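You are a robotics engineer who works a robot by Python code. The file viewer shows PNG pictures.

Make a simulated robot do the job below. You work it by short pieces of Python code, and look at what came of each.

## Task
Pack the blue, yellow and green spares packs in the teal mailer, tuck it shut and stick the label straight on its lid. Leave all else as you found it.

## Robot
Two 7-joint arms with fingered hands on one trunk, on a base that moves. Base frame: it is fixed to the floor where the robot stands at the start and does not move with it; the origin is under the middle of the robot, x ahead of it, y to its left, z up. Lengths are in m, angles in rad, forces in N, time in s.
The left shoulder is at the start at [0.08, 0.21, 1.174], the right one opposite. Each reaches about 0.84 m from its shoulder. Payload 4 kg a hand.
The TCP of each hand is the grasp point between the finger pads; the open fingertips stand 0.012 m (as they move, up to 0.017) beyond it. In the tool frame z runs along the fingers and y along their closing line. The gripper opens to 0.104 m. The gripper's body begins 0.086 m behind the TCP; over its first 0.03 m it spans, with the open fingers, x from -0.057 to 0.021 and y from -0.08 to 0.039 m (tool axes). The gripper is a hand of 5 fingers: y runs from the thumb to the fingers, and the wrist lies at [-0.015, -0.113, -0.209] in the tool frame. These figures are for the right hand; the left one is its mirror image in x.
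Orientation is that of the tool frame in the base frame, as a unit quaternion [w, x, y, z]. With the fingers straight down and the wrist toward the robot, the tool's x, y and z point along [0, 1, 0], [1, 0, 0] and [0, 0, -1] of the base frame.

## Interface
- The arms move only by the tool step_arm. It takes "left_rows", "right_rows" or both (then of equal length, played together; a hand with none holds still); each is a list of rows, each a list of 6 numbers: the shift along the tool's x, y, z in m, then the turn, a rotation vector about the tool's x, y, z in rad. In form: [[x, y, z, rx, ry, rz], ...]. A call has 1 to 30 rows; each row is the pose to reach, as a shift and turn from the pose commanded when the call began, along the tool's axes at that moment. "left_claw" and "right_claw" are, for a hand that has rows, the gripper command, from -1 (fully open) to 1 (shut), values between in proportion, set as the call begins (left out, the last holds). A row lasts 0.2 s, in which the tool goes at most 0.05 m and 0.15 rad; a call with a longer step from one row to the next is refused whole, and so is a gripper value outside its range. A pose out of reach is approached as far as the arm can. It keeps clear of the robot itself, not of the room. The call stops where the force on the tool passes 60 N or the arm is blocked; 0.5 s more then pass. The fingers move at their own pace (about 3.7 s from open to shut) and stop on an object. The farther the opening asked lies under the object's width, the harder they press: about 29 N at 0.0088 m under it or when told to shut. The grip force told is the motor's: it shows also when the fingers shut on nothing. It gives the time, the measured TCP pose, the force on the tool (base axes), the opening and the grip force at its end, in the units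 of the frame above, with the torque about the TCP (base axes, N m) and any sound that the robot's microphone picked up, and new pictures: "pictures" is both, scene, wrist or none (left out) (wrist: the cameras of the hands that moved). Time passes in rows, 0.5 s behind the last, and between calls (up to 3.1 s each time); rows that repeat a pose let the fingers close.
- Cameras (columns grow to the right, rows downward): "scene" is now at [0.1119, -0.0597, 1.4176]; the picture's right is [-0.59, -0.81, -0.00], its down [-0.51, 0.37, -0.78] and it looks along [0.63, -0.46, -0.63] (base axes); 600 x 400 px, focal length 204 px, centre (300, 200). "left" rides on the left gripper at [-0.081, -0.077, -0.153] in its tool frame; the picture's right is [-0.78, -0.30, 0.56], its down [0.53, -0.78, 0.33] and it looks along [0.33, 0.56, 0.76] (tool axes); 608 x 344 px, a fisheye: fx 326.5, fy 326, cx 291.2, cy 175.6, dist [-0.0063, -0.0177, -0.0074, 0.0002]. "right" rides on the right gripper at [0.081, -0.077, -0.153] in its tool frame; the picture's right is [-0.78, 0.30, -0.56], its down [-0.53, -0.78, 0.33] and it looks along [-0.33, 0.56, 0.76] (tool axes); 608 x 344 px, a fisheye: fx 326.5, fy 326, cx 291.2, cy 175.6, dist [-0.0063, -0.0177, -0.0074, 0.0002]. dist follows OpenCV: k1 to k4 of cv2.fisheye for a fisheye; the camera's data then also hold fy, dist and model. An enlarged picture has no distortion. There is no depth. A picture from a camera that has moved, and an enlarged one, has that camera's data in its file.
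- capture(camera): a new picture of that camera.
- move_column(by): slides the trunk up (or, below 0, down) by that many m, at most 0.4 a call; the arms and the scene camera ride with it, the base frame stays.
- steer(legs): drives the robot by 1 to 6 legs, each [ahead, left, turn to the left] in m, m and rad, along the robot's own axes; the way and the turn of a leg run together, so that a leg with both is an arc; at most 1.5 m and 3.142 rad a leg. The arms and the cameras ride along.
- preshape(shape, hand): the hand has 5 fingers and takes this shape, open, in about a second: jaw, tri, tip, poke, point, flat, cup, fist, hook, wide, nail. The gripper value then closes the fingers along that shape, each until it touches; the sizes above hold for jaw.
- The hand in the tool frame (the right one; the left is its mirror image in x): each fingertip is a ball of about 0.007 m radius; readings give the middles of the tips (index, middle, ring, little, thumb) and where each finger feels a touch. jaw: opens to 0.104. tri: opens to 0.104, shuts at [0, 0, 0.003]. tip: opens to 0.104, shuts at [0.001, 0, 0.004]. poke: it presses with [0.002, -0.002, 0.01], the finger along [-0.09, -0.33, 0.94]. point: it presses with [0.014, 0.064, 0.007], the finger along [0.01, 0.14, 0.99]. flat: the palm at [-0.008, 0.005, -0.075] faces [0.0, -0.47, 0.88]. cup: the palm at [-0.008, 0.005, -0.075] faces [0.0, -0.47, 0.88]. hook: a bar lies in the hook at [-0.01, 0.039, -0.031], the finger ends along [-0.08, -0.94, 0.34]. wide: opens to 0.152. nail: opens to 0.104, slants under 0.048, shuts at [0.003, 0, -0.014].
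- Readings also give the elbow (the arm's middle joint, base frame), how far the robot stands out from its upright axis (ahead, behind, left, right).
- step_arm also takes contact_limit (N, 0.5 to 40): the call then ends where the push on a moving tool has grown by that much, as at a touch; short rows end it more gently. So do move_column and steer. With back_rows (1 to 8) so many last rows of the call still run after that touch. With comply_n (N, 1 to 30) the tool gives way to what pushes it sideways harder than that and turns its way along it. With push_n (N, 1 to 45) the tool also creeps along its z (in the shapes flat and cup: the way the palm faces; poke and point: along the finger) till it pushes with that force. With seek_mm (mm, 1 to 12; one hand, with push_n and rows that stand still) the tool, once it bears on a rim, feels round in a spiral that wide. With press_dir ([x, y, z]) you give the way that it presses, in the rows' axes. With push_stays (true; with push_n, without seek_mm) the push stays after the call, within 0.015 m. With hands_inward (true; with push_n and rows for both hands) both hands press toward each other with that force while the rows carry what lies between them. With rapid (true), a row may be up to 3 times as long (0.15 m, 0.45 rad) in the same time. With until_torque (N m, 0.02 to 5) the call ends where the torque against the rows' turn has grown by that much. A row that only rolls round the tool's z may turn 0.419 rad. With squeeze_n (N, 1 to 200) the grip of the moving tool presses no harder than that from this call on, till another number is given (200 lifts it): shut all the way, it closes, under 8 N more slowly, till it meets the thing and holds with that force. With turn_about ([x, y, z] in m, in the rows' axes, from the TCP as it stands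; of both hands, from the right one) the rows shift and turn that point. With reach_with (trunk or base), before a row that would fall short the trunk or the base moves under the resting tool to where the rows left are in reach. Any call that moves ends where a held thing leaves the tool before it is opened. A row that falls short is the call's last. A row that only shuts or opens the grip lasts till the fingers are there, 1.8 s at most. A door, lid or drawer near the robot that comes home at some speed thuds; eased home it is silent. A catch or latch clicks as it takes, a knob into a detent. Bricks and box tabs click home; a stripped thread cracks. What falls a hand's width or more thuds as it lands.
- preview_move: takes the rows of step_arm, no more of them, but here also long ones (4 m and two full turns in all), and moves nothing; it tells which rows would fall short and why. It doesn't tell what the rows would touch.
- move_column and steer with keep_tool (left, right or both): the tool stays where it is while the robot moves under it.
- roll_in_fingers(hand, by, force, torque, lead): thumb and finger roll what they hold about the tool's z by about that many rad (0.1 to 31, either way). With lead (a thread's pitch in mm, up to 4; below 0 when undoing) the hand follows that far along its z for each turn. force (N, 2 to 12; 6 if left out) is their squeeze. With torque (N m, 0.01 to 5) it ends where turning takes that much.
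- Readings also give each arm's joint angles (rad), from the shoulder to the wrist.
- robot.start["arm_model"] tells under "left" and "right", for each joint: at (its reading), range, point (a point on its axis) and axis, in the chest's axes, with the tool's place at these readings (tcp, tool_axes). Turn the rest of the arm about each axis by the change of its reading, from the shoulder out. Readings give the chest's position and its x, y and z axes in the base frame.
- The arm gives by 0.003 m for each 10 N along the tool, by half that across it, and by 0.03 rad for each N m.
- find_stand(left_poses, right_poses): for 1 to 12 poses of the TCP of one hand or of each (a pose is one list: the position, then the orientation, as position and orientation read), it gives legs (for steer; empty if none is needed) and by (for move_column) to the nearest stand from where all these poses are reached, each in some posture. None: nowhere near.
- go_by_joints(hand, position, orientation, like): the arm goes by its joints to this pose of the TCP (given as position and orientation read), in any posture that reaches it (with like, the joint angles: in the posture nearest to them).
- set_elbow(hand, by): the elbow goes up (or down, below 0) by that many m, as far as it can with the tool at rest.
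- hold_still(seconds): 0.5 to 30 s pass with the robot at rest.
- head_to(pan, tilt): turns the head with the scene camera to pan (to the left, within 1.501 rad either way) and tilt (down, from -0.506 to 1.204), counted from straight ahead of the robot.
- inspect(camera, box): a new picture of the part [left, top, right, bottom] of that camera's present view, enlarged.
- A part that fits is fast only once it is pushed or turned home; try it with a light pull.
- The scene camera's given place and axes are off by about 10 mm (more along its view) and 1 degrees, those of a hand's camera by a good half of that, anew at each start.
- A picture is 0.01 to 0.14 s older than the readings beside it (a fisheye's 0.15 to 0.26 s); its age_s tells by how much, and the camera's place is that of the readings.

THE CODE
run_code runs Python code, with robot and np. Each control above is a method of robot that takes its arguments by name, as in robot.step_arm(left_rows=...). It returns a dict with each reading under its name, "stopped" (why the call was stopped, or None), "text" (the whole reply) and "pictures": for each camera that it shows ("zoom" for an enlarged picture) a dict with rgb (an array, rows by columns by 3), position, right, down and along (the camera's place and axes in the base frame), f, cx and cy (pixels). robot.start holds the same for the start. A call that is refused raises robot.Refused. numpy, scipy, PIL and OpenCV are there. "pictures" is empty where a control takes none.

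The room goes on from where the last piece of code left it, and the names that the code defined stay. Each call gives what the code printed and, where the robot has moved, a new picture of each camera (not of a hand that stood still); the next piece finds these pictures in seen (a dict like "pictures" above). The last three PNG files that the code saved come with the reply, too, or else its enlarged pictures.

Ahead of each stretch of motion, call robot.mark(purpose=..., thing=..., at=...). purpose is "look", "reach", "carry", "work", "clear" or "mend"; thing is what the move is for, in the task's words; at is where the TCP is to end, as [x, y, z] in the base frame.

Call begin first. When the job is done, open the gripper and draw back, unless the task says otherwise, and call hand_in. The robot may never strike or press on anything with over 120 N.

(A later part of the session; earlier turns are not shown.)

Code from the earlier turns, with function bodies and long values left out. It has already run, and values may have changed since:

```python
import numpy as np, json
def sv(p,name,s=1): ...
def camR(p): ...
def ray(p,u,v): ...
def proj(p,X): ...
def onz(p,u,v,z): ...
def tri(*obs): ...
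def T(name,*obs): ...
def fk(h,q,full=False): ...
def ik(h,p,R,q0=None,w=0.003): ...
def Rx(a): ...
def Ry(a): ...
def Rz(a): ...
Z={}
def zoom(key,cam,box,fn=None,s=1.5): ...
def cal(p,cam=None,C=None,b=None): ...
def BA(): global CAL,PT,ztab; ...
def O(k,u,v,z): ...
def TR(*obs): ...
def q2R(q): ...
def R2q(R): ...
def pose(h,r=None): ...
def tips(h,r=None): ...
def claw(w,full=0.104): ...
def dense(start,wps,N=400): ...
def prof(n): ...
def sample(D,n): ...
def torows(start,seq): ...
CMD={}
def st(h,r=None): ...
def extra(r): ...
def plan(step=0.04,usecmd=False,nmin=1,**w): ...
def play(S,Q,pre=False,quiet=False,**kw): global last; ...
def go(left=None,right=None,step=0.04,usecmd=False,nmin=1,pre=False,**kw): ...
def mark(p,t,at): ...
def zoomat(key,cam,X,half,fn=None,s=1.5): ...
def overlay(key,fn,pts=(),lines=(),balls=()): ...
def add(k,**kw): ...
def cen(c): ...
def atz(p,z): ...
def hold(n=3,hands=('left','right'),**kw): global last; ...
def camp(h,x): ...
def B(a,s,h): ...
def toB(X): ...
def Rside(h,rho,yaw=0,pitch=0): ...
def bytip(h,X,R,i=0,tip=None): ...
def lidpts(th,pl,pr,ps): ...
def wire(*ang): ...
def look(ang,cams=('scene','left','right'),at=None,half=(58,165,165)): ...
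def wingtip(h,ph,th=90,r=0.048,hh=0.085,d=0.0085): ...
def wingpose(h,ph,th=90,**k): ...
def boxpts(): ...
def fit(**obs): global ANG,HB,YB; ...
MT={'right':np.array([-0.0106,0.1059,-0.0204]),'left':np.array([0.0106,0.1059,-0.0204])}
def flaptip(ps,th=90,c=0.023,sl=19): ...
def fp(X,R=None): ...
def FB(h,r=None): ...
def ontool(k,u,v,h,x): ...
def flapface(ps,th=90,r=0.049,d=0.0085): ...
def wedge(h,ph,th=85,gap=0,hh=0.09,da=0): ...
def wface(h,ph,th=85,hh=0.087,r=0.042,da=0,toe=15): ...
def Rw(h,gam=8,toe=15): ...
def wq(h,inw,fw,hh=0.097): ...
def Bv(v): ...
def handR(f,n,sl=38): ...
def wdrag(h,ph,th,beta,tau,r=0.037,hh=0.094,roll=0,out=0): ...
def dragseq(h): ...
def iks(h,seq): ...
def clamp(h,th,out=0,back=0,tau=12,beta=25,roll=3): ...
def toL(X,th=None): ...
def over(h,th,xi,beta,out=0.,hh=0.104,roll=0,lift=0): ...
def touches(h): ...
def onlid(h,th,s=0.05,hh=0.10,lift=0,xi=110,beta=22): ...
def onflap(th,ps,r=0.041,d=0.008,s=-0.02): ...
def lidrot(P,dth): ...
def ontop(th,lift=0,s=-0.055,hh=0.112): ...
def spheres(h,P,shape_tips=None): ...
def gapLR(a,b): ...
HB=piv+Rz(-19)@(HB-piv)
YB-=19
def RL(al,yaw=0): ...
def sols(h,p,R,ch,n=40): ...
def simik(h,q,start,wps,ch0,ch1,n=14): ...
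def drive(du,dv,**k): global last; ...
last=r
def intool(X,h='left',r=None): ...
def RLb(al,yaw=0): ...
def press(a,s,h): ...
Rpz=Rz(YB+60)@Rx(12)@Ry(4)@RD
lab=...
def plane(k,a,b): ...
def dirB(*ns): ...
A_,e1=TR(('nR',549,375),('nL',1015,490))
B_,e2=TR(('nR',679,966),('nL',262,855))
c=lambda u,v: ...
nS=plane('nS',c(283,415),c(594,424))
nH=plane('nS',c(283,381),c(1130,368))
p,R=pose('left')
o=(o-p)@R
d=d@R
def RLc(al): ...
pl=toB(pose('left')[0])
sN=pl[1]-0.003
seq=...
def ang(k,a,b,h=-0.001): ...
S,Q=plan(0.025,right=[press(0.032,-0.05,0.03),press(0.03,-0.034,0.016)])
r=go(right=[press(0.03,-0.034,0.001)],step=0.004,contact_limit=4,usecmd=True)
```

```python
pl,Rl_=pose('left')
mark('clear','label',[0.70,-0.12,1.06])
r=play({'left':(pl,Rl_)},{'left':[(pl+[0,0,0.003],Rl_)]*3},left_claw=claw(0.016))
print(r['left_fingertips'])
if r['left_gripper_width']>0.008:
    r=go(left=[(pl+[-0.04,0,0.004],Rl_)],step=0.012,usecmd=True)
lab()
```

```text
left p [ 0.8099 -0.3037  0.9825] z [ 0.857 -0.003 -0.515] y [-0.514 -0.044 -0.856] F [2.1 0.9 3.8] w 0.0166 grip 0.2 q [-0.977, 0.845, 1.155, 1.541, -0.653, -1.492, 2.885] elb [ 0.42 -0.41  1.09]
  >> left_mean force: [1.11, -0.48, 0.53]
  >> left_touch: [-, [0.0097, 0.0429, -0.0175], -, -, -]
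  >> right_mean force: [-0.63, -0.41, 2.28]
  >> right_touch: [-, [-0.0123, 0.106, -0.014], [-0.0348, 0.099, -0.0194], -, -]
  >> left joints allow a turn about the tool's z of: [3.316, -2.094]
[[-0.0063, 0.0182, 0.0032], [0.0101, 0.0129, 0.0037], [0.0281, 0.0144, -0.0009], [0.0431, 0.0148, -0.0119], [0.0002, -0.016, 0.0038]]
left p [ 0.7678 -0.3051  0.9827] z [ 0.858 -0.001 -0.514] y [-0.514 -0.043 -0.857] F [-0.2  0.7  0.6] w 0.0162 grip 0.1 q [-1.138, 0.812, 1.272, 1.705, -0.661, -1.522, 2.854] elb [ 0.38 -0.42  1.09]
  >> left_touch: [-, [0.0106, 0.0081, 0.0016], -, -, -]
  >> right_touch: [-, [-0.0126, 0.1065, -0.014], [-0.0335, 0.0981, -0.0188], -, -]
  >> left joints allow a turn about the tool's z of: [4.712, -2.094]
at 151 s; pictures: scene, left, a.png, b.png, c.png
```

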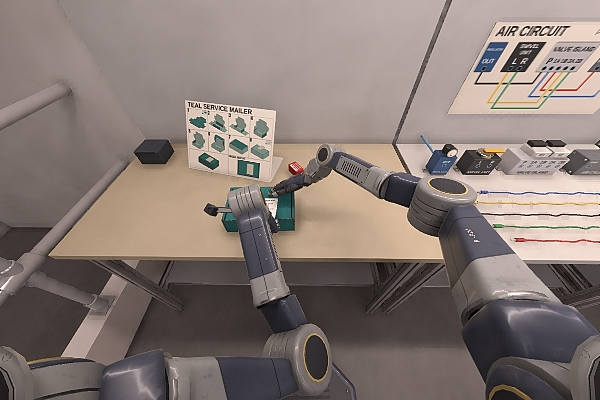

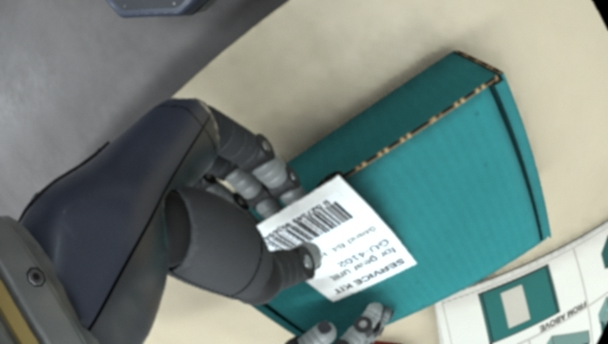

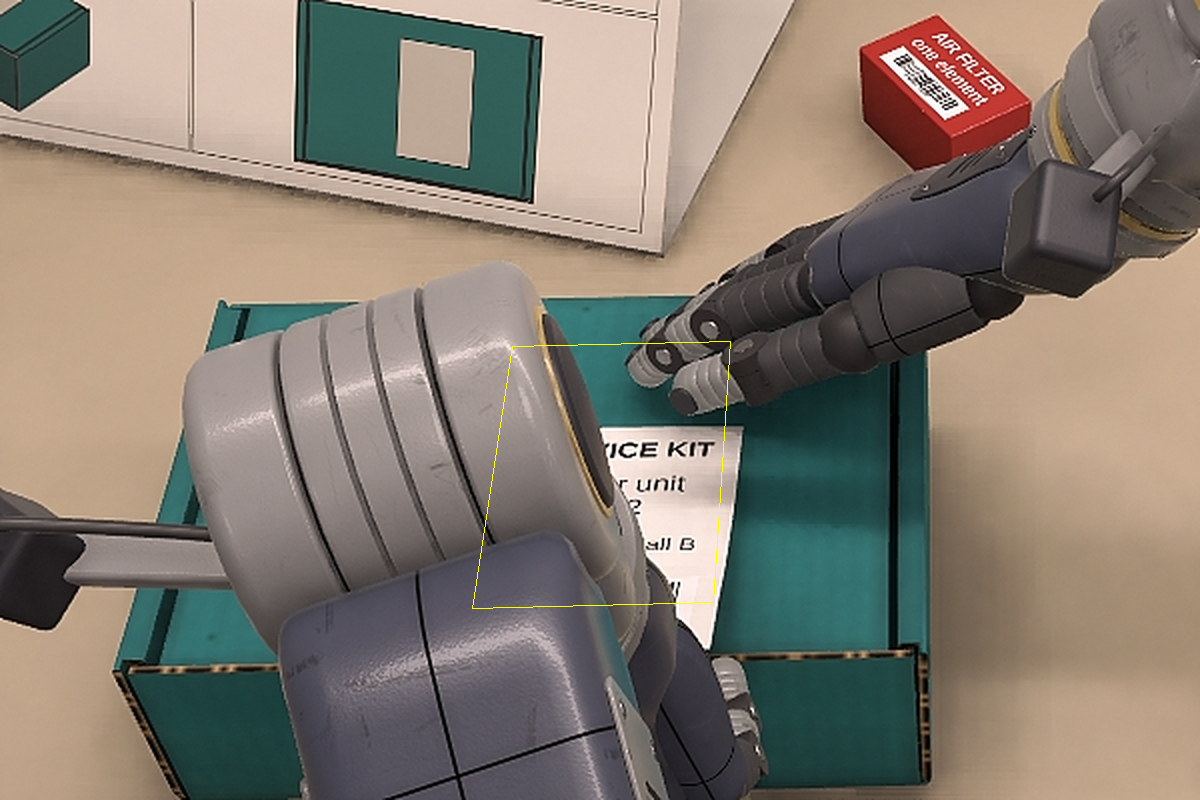

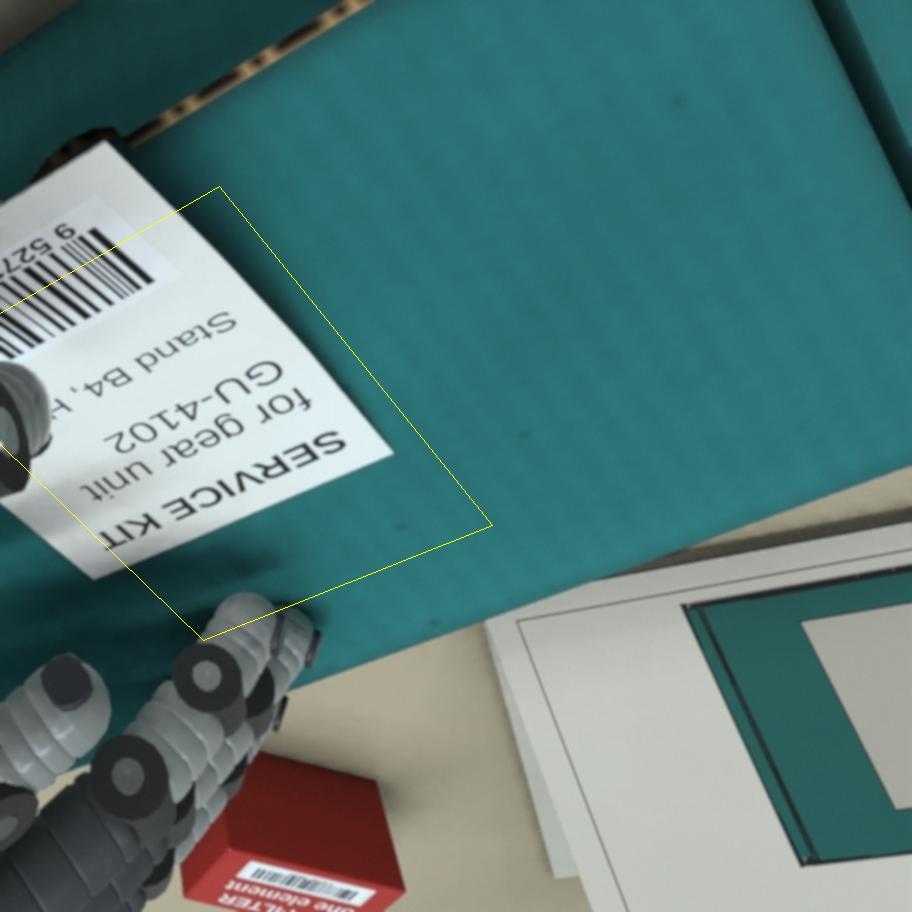

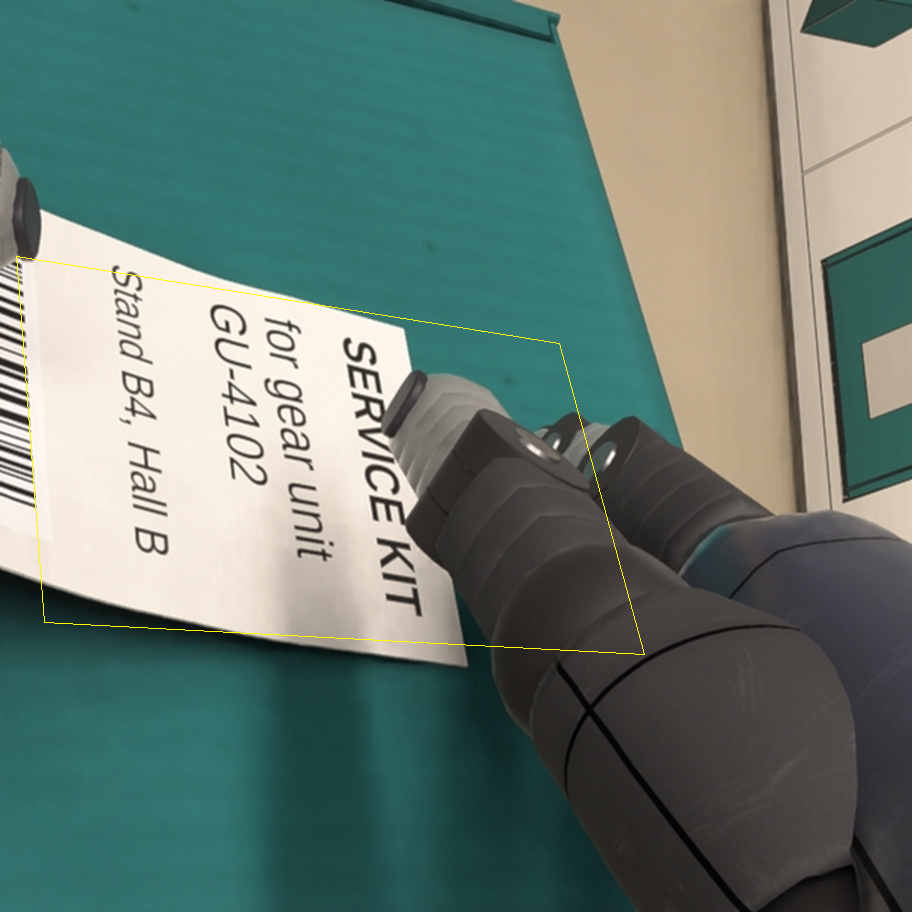

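```python
print(st('left'),st('right'))
lab()
```

```text
left p [ 0.7678 -0.3051  0.9827] z [ 0.858 -0.001 -0.514] y [-0.514 -0.043 -0.857] F [-0.2  0.7  0.6] w 0.0162 grip 0.1 q [-1.138, 0.812, 1.272, 1.705, -0.661, -1.522, 2.854] elb [ 0.38 -0.42  1.09]
right p [ 0.8389 -0.4013  0.9499] z [-0.215  0.044 -0.976] y [ 0.47   0.88  -0.064] F [-0.1 -0.7  3.7] w 0.0961 grip 0.0 q [0.112, 1.325, -1.607, 0.634, 1.988, -0.977, -0.672] elb [ 0.6  -0.69  1.22]
None None
at 151 s; pictures: a.png, b.png, c.png
```

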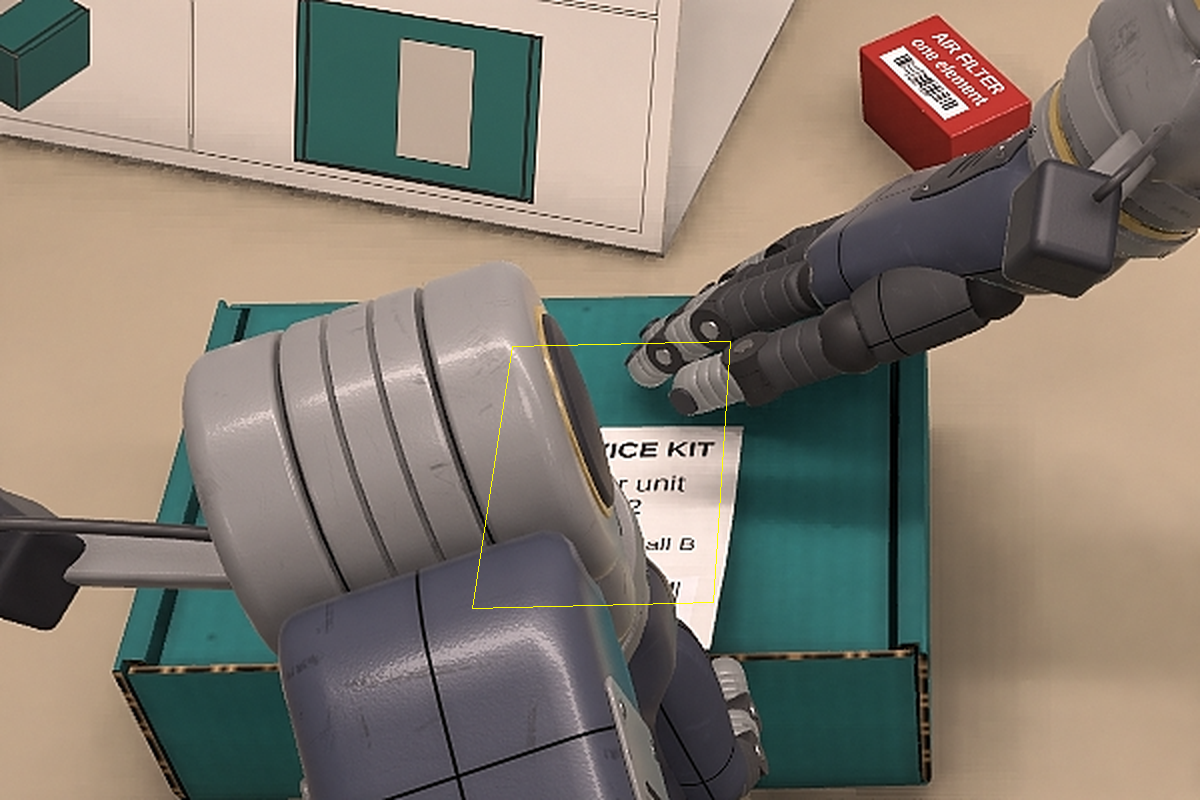

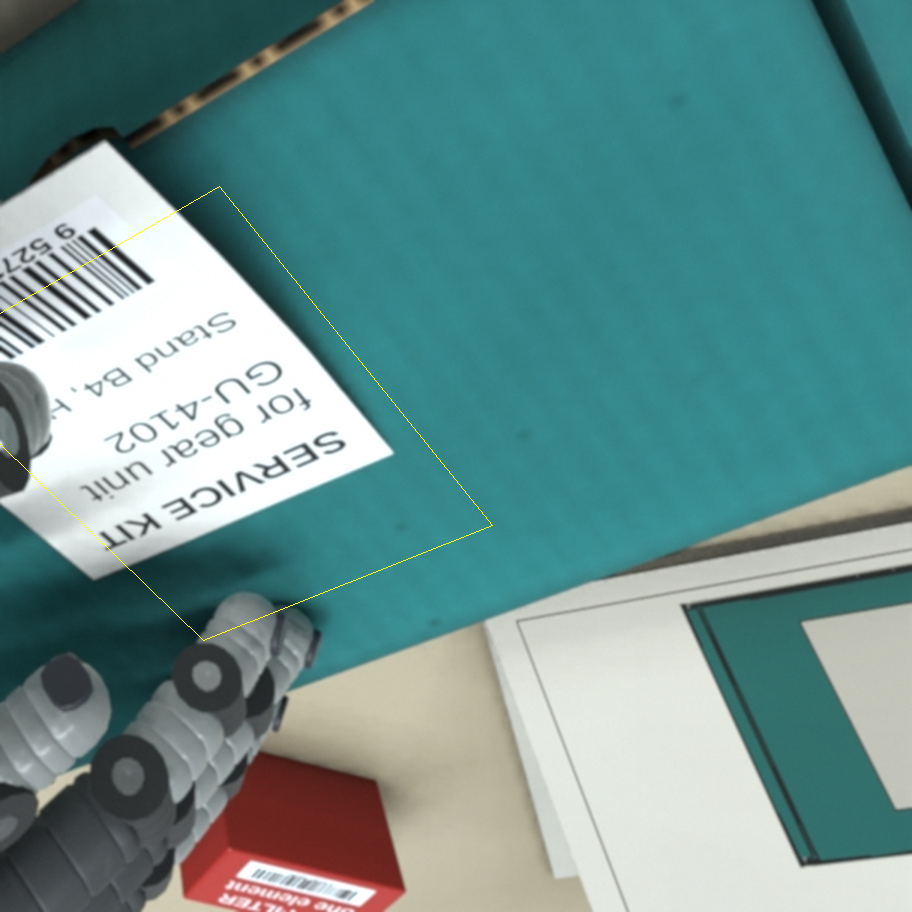

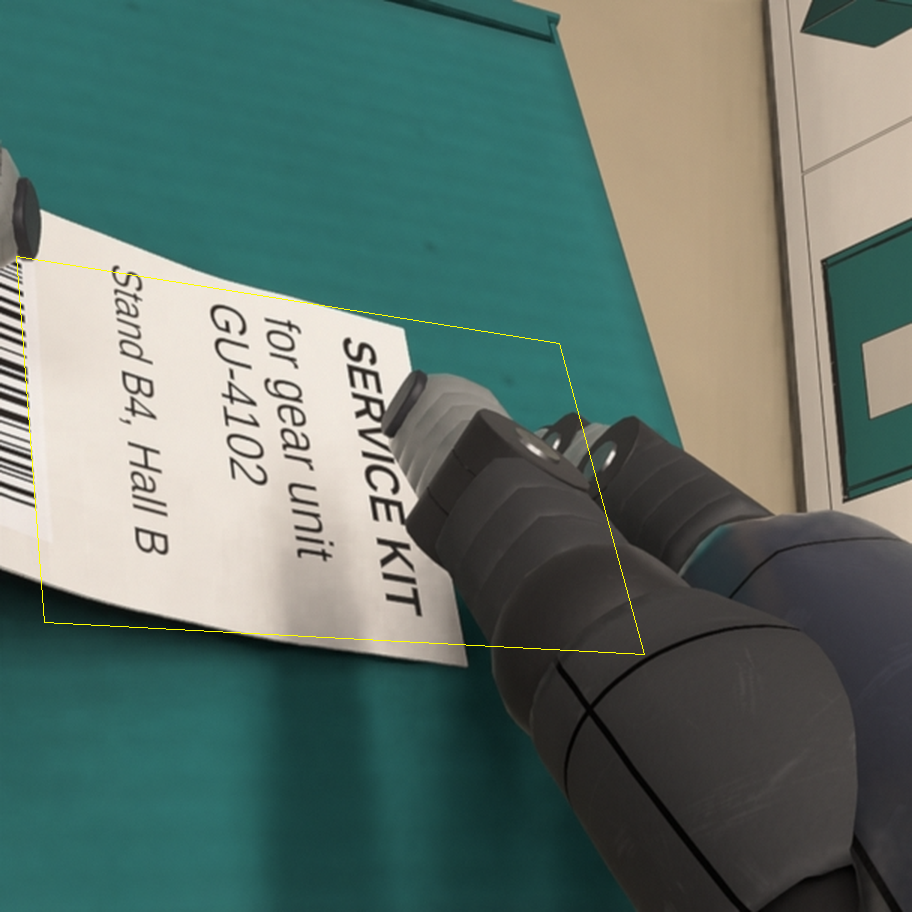

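```python
from PIL import Image
for c,fn in (('left','a.png'),('right','b.png'),('scene','c.png')):
    r_=robot.capture(camera=c); im=Image.fromarray(r_['pictures'][c]['rgb']); im.resize((im.width*2,im.height*2),Image.LANCZOS).save(fn)
print(last['text'])
print([toB(t).round(4) for t in tips('left')]); print([toB(t).round(4) for t in tips('right')])
print(Rpz)
```

```text
t: 151.0
left_position: [0.5884, -0.58, 0.9827]
left_orientation: [0.263, -0.496, 0.715, -0.417]
left_ft_force: [0.1, 0.7, 0.6]
left_wrist_torque: [0.0, 0.0, -0.03]
left_gripper_width: 0.0162
left_finger_force: 0.1
left_shape: jaw
left_fingertips: [[-0.0065, 0.0152, 0.0037], [0.0102, 0.0137, 0.0037], [0.028, 0.0164, 0.0005], [0.0425, 0.0178, -0.0119], [0.0002, -0.016, 0.0038]]
left_touch: [-, [0.0106, 0.0081, 0.0016], -, -, -]
left_joint angles: [-1.138, 0.812, 1.272, 1.705, -0.661, -1.522, 2.854]
left_elbow: [0.1883, -0.536, 1.0865]
right_position: [0.6164, -0.6963, 0.9499]
right_orientation: [-0.109, 0.431, 0.895, 0.017]
right_ft_force: [-0.4, -0.6, 3.7]
right_wrist_torque: [0.2, -0.33, -0.04]
right_gripper_width: 0.0961
right_finger_force: 0.0
right_shape: flat
right_fingertips: [[0.012, 0.0959, -0.0253], [-0.0111, 0.106, -0.0189], [-0.0325, 0.0986, -0.0237], [-0.0548, 0.0745, -0.0359], [0.0399, 0.0576, -0.047]]
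right_touch: [-, [-0.0126, 0.1065, -0.014], [-0.0335, 0.0981, -0.0188], -, -]
right_joint angles: [0.112, 1.325, -1.607, 0.634, 1.988, -0.977, -0.672]
right_elbow: [0.2838, -0.8694, 1.2221]
left joints allow a turn about the tool's z of: [4.712, -2.094]
trunk travel left (down, up): [-0.671, 0.169]
robot x, y, heading: [0.0417, -0.4882, -0.385]
stands out: [0.709, 0.27, 0.299, 0.326]
chest position: [0.0468, -0.4892, 1.2945]
chest axes: [[0.926, -0.3774, -0.0024], [0.3774, 0.926, 0.0007], [0.0019, -0.0016, 1.0]]
head pan, tilt: [0.0, 0.848]
[array([ 0.1669, -0.0166,  0.014 ]), array([ 0.1662, -0.0332,  0.0159]), array([ 0.1704, -0.051 ,  0.0159]), array([ 0.1818, -0.0653,  0.0217]), array([ 0.1508, -0.0223,  0.041 ])]
[array([ 0.0511, -0.0324,  0.0175]), array([ 0.028 , -0.0347,  0.0058]), array([ 0.0126, -0.0519,  0.0064]), array([ 0.003 , -0.0844,  0.0152]), array([ 0.0889, -0.053 ,  0.047 ])]
[[-0.8584  0.4656 -0.2155]
 [ 0.469   0.8824  0.0382]
 [ 0.2079 -0.0682 -0.9758]]
at 151 s; pictures: a.png, b.png, c.png
```

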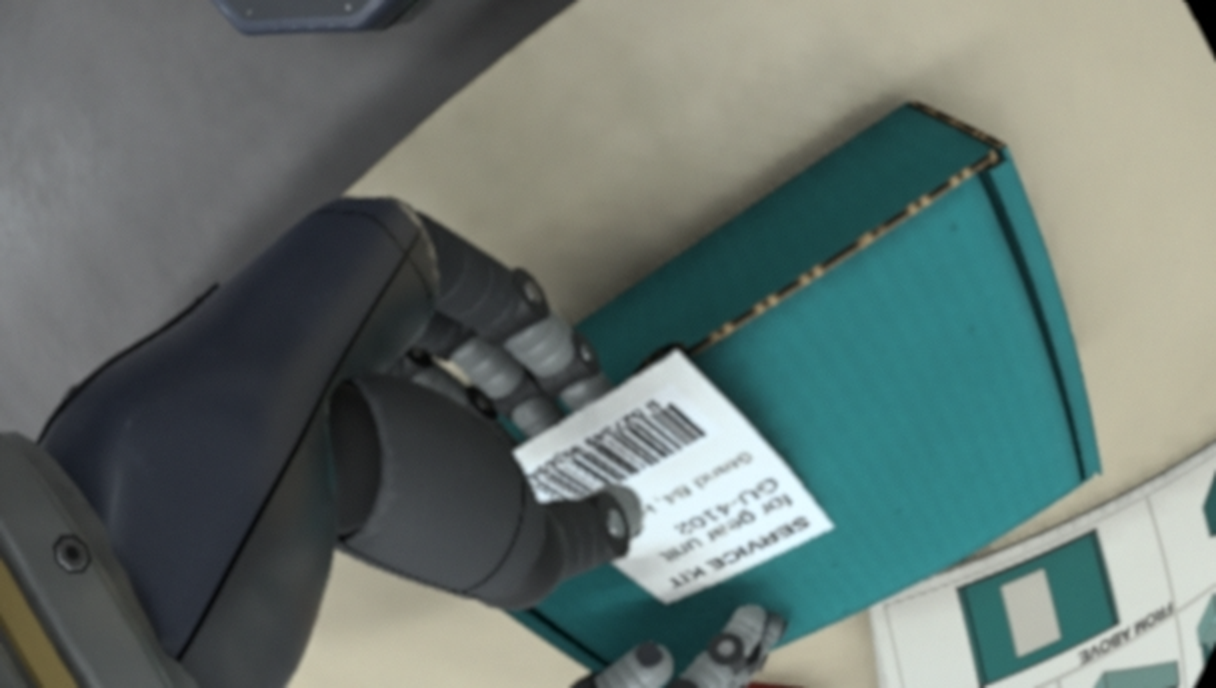

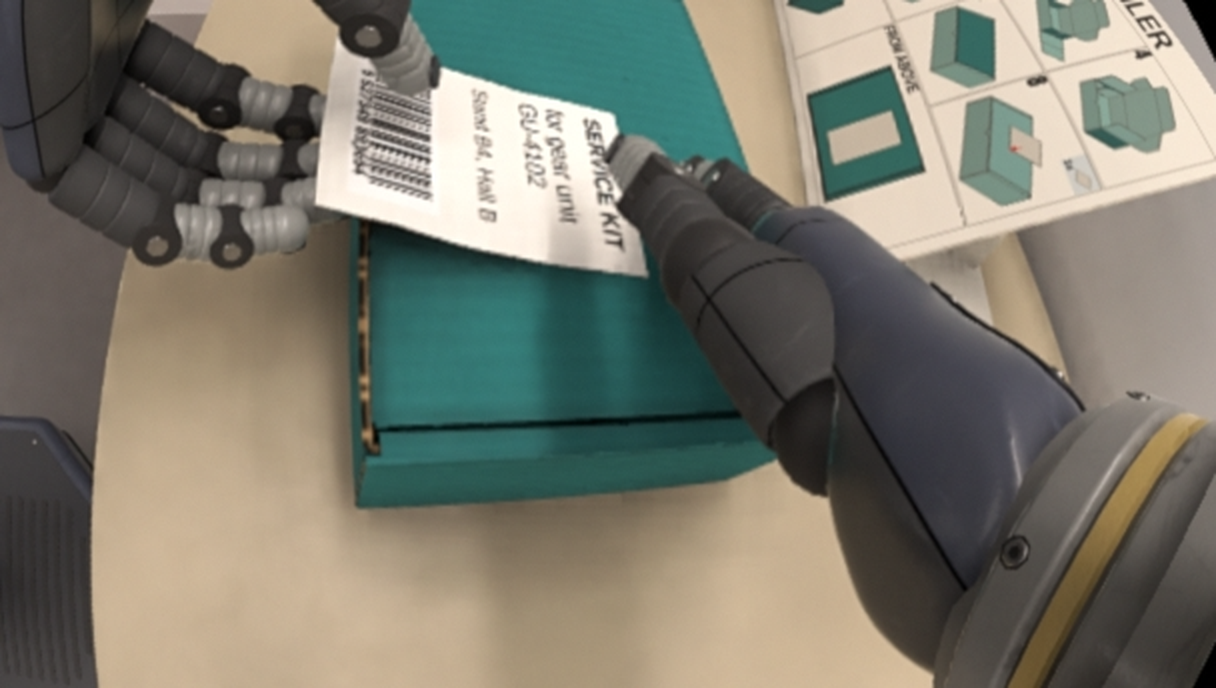

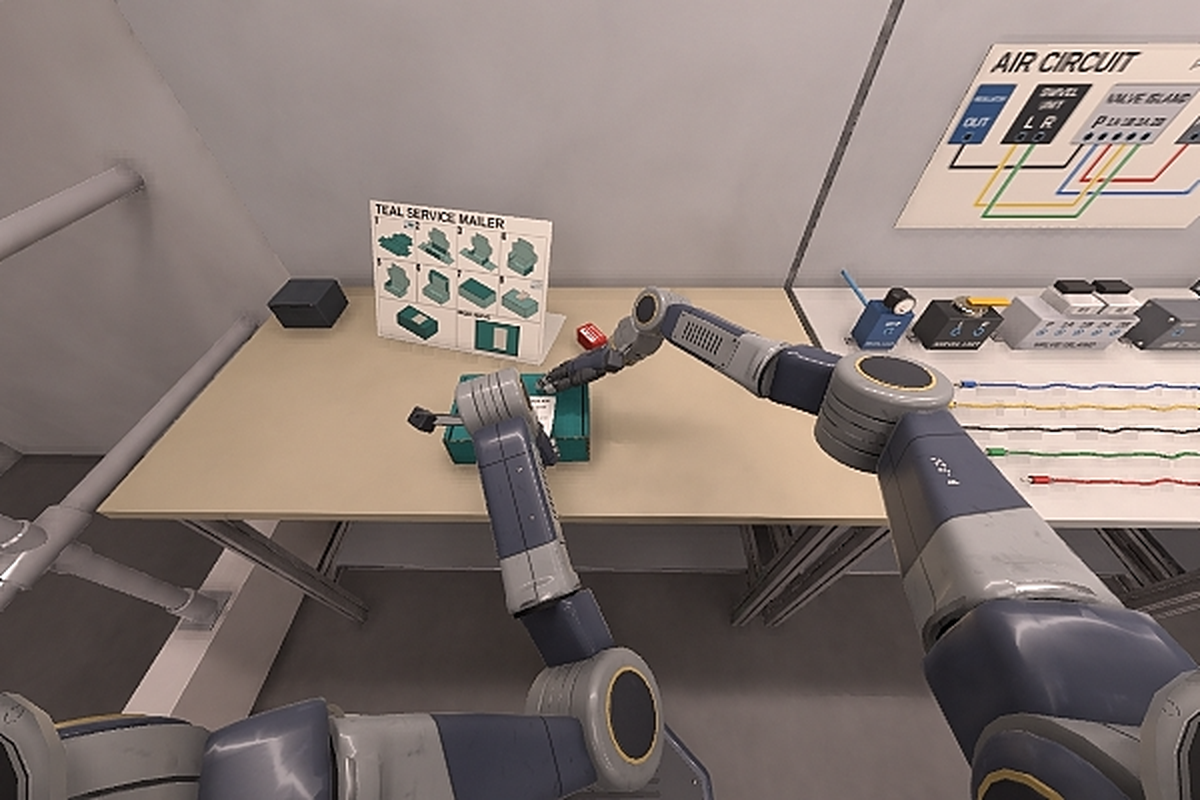

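```python
G_=globals()
cand=[k for k,v in G_.items() if isinstance(v,dict) and 'mS' in v]; print(cand)
D_=G_[cand[0]]
rows=[]
for k,v in D_.items():
    r=v.get('r') if isinstance(v,dict) else None
    if r and r.get('t',0)>125: rows.append((r['t'],k,r))
for t,k,r in sorted(rows,key=lambda x:x[0]):
    print(t,k,'L',r['left_ft_force'],r['left_gripper_width'],r['left_finger_force'],r.get('left_touch'),'R',r['right_ft_force'],r.get('right_touch'))
```

```text
['Z']
129.1 l1 L [-0.4, -0.9, -1.4] 0.0257 0.1 None R [-1.1, 1.3, 0.8] None
129.1 l1S L [-0.4, -0.9, -1.4] 0.0257 0.1 None R [-1.1, 1.3, 0.8] None
140.0 l2 L [-0.1, 0.4, -0.7] 0.0 11.9 [[-0.0061, -0.0021, 0.0039], [0.0111, -0.0005, 0.0027], None, None, [-0.0007, -0.0027, 0.0029]] R [-1.0, -0.5, 0.8] None
140.0 l2S L [-0.1, 0.4, -0.7] 0.0 11.9 [[-0.0061, -0.0021, 0.0039], [0.0111, -0.0005, 0.0027], None, None, [-0.0007, -0.0027, 0.0029]] R [-1.0, -0.5, 0.8] None
140.0 l2R L [-0.1, 0.4, -0.7] 0.0 11.9 [[-0.0061, -0.0021, 0.0039], [0.0111, -0.0005, 0.0027], None, None, [-0.0007, -0.0027, 0.0029]] R [-1.0, -0.5, 0.8] None
142.4 nR L [-0.1, 1.5, -0.4] 0.0 11.6 [[-0.0059, -0.0017, 0.0022], [0.0114, -0.0013, 0.0031], None, None, [0.0006, -0.002, 0.0029]] R [0.7, -0.6, 0.5] None
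142.4 nL L [-0.1, 1.5, -0.4] 0.0 11.6 [[-0.0059, -0.0017, 0.0022], [0.0114, -0.0013, 0.0031], None, None, [0.0006, -0.002, 0.0029]] R [0.7, -0.6, 0.5] None
142.4 nS L [-0.1, 1.5, -0.4] 0.0 11.6 [[-0.0059, -0.0017, 0.0022], [0.0114, -0.0013, 0.0031], None, None, [0.0006, -0.002, 0.0029]] R [0.7, -0.6, 0.5] None
151.0 mS L [0.1, 0.7, 0.6] 0.0162 0.1 [None, [0.0106, 0.0081, 0.0016], None, None, None] R [-0.4, -0.6, 3.7] [None, [-0.0126, 0.1065, -0.014], [-0.0335, 0.0981, -0.0188], None, None]
151.0 mL L [0.1, 0.7, 0.6] 0.0162 0.1 [None, [0.0106, 0.0081, 0.0016], None, None, None] R [-0.4, -0.6, 3.7] [None, [-0.0126, 0.1065, -0.014], [-0.0335, 0.0981, -0.0188], None, None]
151.0 mR L [0.1, 0.7, 0.6] 0.0162 0.1 [None, [0.0106, 0.0081, 0.0016], None, None, None] R [-0.4, -0.6, 3.7] [None, [-0.0126, 0.1065, -0.014], [-0.0335, 0.0981, -0.0188], None, None]
at 151 s; pictures: none, as the robot has not moved
```

```python
zoomat('qL','left',B(0.125,-0.025,0.018),100,'a.png')
zoomat('qR','right',B(0.125,-0.03,0.018),110,'b.png');
```

```text
at 151 s; pictures: a.png, b.png
```

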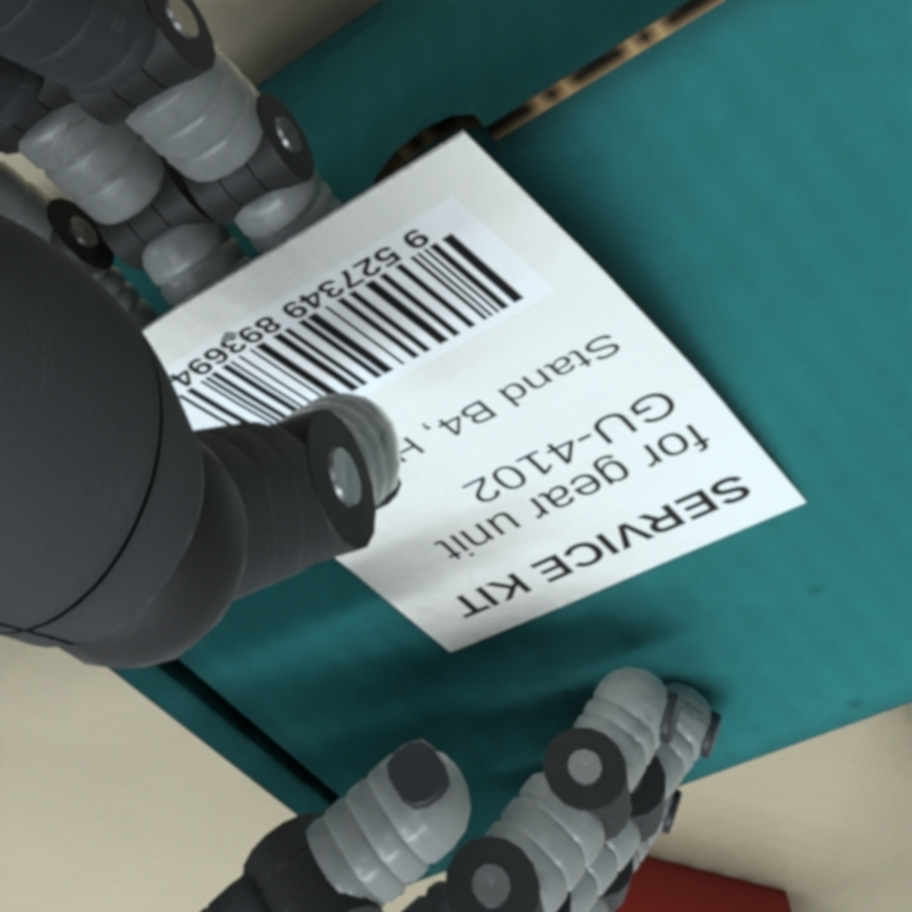

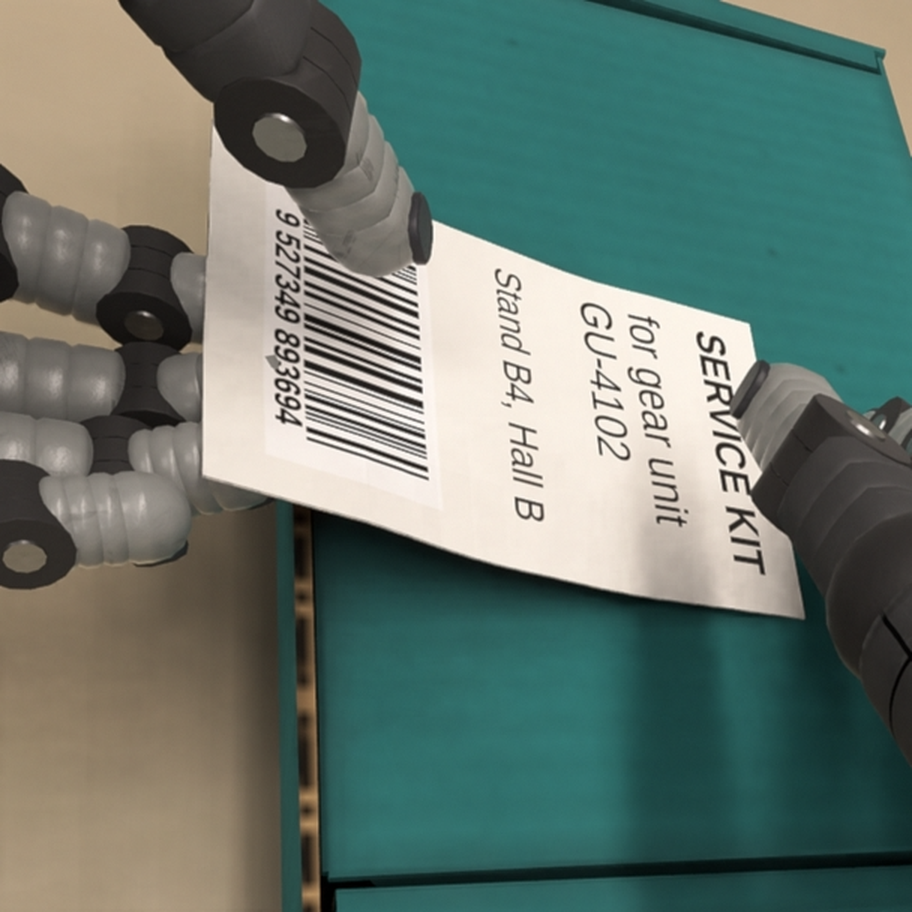

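```python
X=TR(('qL',231,336),('qR',272,362)); print(X, )
X0=X[0] if isinstance(X,tuple) else X
print(toB(X0), intool(X0))
for nm,a,b in (('FL',(806,502),(749,323)),('FR',(450,652),(804,619))):
    X=TR(('qL',)+a,('qR',)+b); X1=X[0] if isinstance(X,tuple) else X; print(nm,toB(X1))
for nm,a,b in (('9',(415,238),(286,216)),('4',(181,380),(291,420)),('S',(606,345),(506,276))):
    X=TR(('qL',)+a,('qR',)+b); X1=X[0] if isinstance(X,tuple) else X; print(nm,toB(X1),intool(X1))
zoomat('q2L','left',X0,35,'a.png'); zoomat('q2R','right',X0,35,'b.png');
```

```text
(array([ 0.7675, -0.3168,  0.9756]), [0.0013, 0.0013])
[ 0.1628 -0.0342  0.0221] [0.0114 0.0067 0.0034]
FL [0.0609 0.0121 0.0025]
FR [ 0.0626 -0.0641  0.0024]
9 [ 0.1604 -0.0017  0.0215] [-0.0211  0.005   0.0051]
4 [ 0.1606 -0.0458  0.0225] [0.023  0.0055 0.0054]
S [0.1188 0.0055 0.0101] [-0.0289 -0.0068  0.0465]
at 151 s; pictures: a.png, b.png
```

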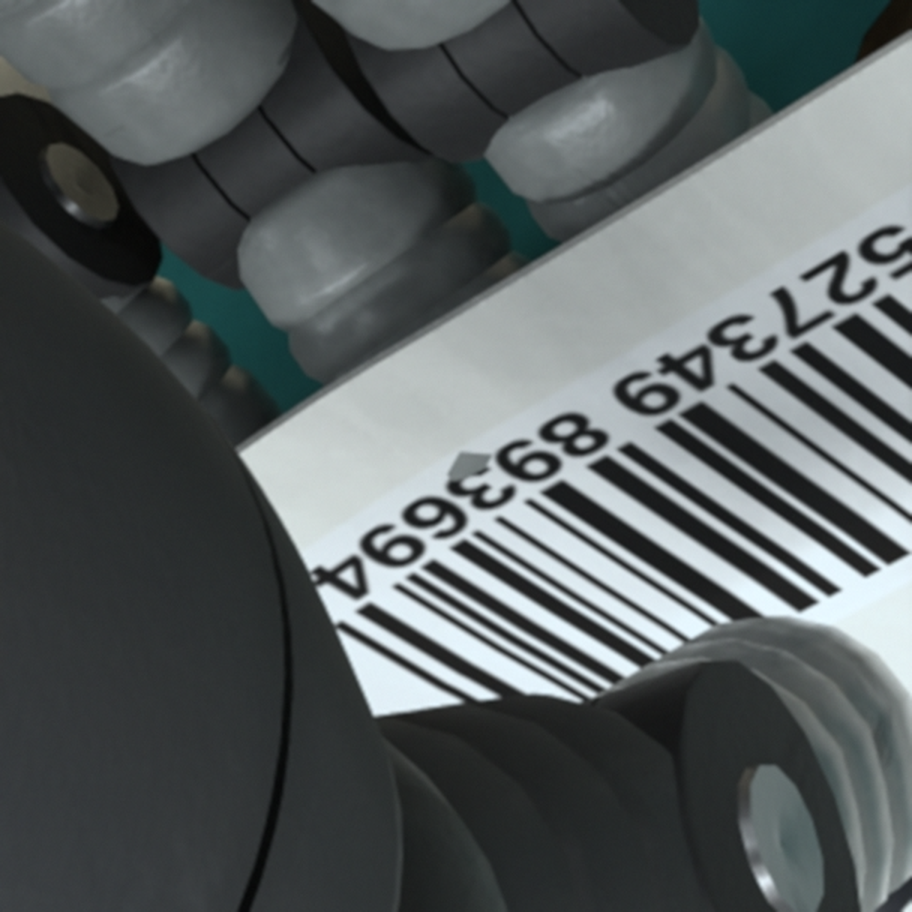

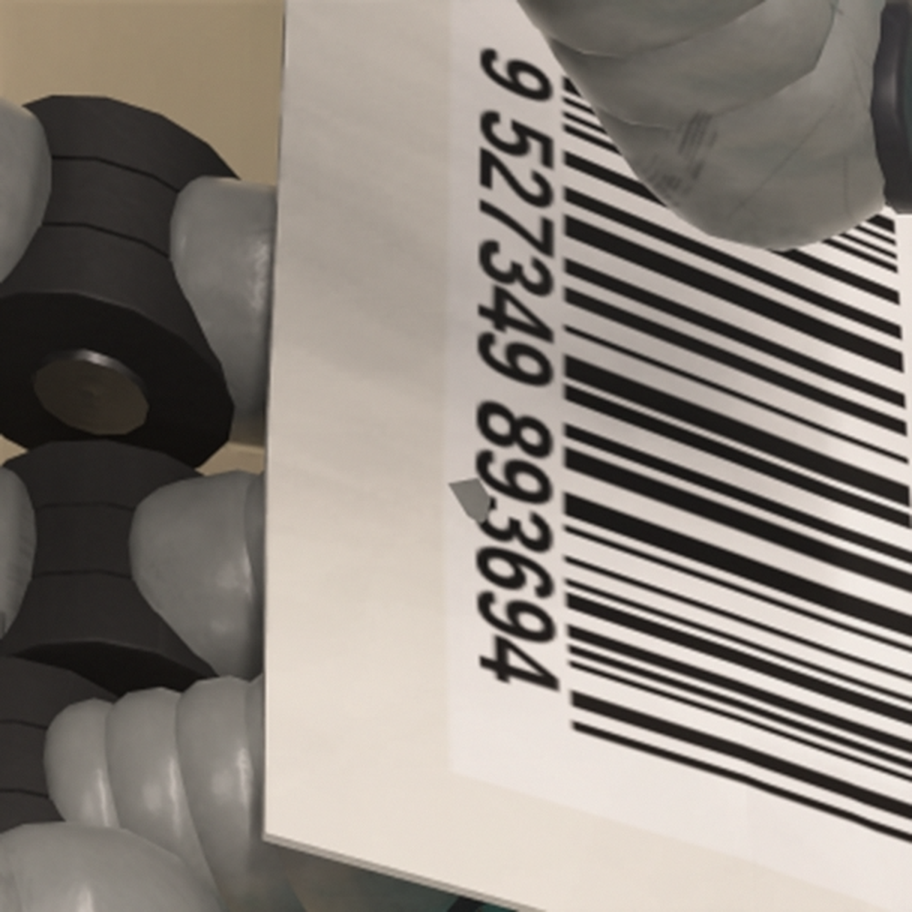

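```python
print(MT['right'], last['right_fingertips'])
print([ (k,Z[k]['r']['right_fingertips']) for k in ('nR',)])
print('cmd R',CMD['right'][0],'meas',pose('right')[0]); print('cmd L',toB(CMD['left'][0]),'meas',toB(pose('left')[0]))
for k,a,b in (('qL',(806,502),(450,652)),('qR',(749,323),(804,619))): print(k,ang(k,a,b))
print('scene FR',toB(O('mS',744,426,HB[2]-0.001)))
print('hinge',ang('mS',(300,302),(680,297),0.0), 'front', ang('mS',(130,668),(915,654),-0.001))
print('hinge mL',ang('mL',(900,468),(330,680),0.0),'hinge qR',ang('qR',(880,70),(911,180),0.0))
PLn=(B(0.1255,-0.016,0.028),RLc(31))
for a in (0.04,0.047,0.055): print(a,gapLR(PLn,press(a,-0.012,0.007)))
print('palm normal',Rpz@np.array([0,-0.47,0.88]),'finger dir',Rpz@np.array([0,0.88,0.47]))
go(left=[PLn],right=[press(0.035,-0.025,0.025),press(0.047,-0.012,0.022),press(0.047,-0.012,0.0)],pre=True);
```

```text
[-0.0106  0.1059 -0.0204] [[0.012, 0.0959, -0.0253], [-0.0111, 0.106, -0.0189], [-0.0325, 0.0986, -0.0237], [-0.0548, 0.0745, -0.0359], [0.0399, 0.0576, -0.047]]
[('nR', [[0.012, 0.0959, -0.0253], [-0.0107, 0.1061, -0.0187], [-0.033, 0.0974, -0.0235], [-0.0548, 0.0745, -0.0359], [0.0399, 0.0576, -0.047]])]
cmd R [ 0.8396 -0.4021  0.9498] meas [ 0.8389 -0.4013  0.9499]
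cmd L [ 0.1613 -0.0214  0.0284] meas [ 0.1623 -0.0225  0.0292]
qL (array([ 0.0554,  0.0111, -0.001 ]), array([ 0.0571, -0.0669, -0.001 ]), np.float64(-1.2))
qR (array([ 0.0598,  0.0147, -0.001 ]), array([ 0.0619, -0.0629, -0.001 ]), np.float64(-1.6))
scene FR [ 0.0621 -0.0644 -0.001 ]
hinge (array([-0.0013,  0.0956,  0.    ]), array([ 0.0005, -0.039 ,  0.    ]), np.float64(-0.8)) front (array([ 0.1569,  0.1203, -0.001 ]), array([ 0.1589, -0.1217, -0.001 ]), np.float64(-0.5))
hinge mL (array([-0.0067,  0.0929,  0.    ]), array([-0.0083, -0.0397,  0.    ]), np.float64(0.7)) hinge qR (array([-0.0006,  0.1179,  0.    ]), array([0.0002, 0.075 , 0.    ]), np.float64(-1.1))
0.04 0.005
0.047 0.002
0.055 0.0
palm normal [-0.4084 -0.3811 -0.8266] finger dir [ 0.3085  0.7945 -0.5187]
2 rows; every row is in reach
left fingertips at the last pose, as now bent (base frame): [[0.624, -0.581, 0.965], [0.619, -0.597, 0.967], [0.608, -0.611, 0.968], [0.592, -0.62, 0.973], [0.637, -0.591, 0.993]]
right fingertips at the last pose, as now bent (base frame): [[0.678, -0.602, 0.962], [0.698, -0.612, 0.951], [0.707, -0.635, 0.952], [0.705, -0.667, 0.961], [0.635, -0.607, 0.993]]
at 151 s; pictures: scene
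```

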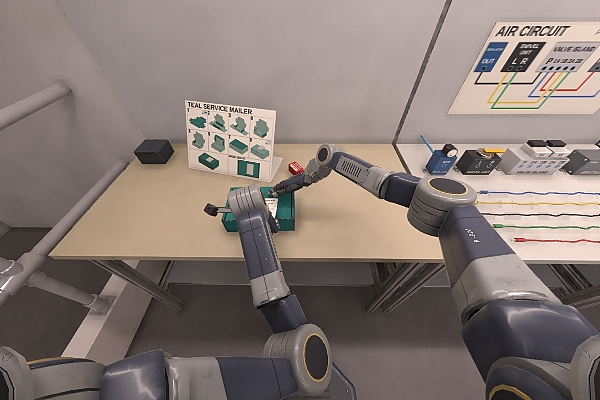

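```python
PLn=(B(0.1235,-0.0214,0.0315),RLc(31))
print(gapLR(PLn,press(0.044,-0.031,0.007)),gapLR(PLn,press(0.044,-0.031,0.02)))
mark('mend','label',PLn[0])
go(left=[(B(0.152,-0.0214,0.0315),RLc(31)),PLn],right=[press(0.029,-0.034,0.018),press(0.044,-0.031,0.019)],step=0.008,usecmd=True)
print(FB('left'),FB('right')); lab()
```

```text
0.014 0.018
left p [ 0.8074 -0.3021  0.9852] z [ 0.857 -0.002 -0.515] y [-0.515 -0.045 -0.856] F [-0.2  0.  -0.3] w 0.0163 grip 0.0 q [-1.004, 0.885, 1.211, 1.557, -0.695, -1.478, 2.847] elb [ 0.42 -0.42  1.1 ]
right p [ 0.8231 -0.397   0.9622] z [-0.219  0.028 -0.975] y [ 0.464  0.882 -0.079] F [-0.4  0.1 -0.5] w 0.0961 grip 0.1 q [0.161, 1.353, -1.632, 0.77, 1.939, -0.963, -0.567] elb [ 0.6  -0.7   1.23]
  >> left_touch: [-, [0.0124, 0.0086, 0.0022], -, -, -]
  >> left joints allow a turn about the tool's z of: [3.316, -2.094]
  >> right joints allow a turn about the tool's z of: [2.094, -0.524]
[ 0.2228  0.0195 -0.3   ] [ 0.3525  0.0757 -0.5   ]
at 153 s; pictures: scene, right, left, a.png, b.png, c.png
```

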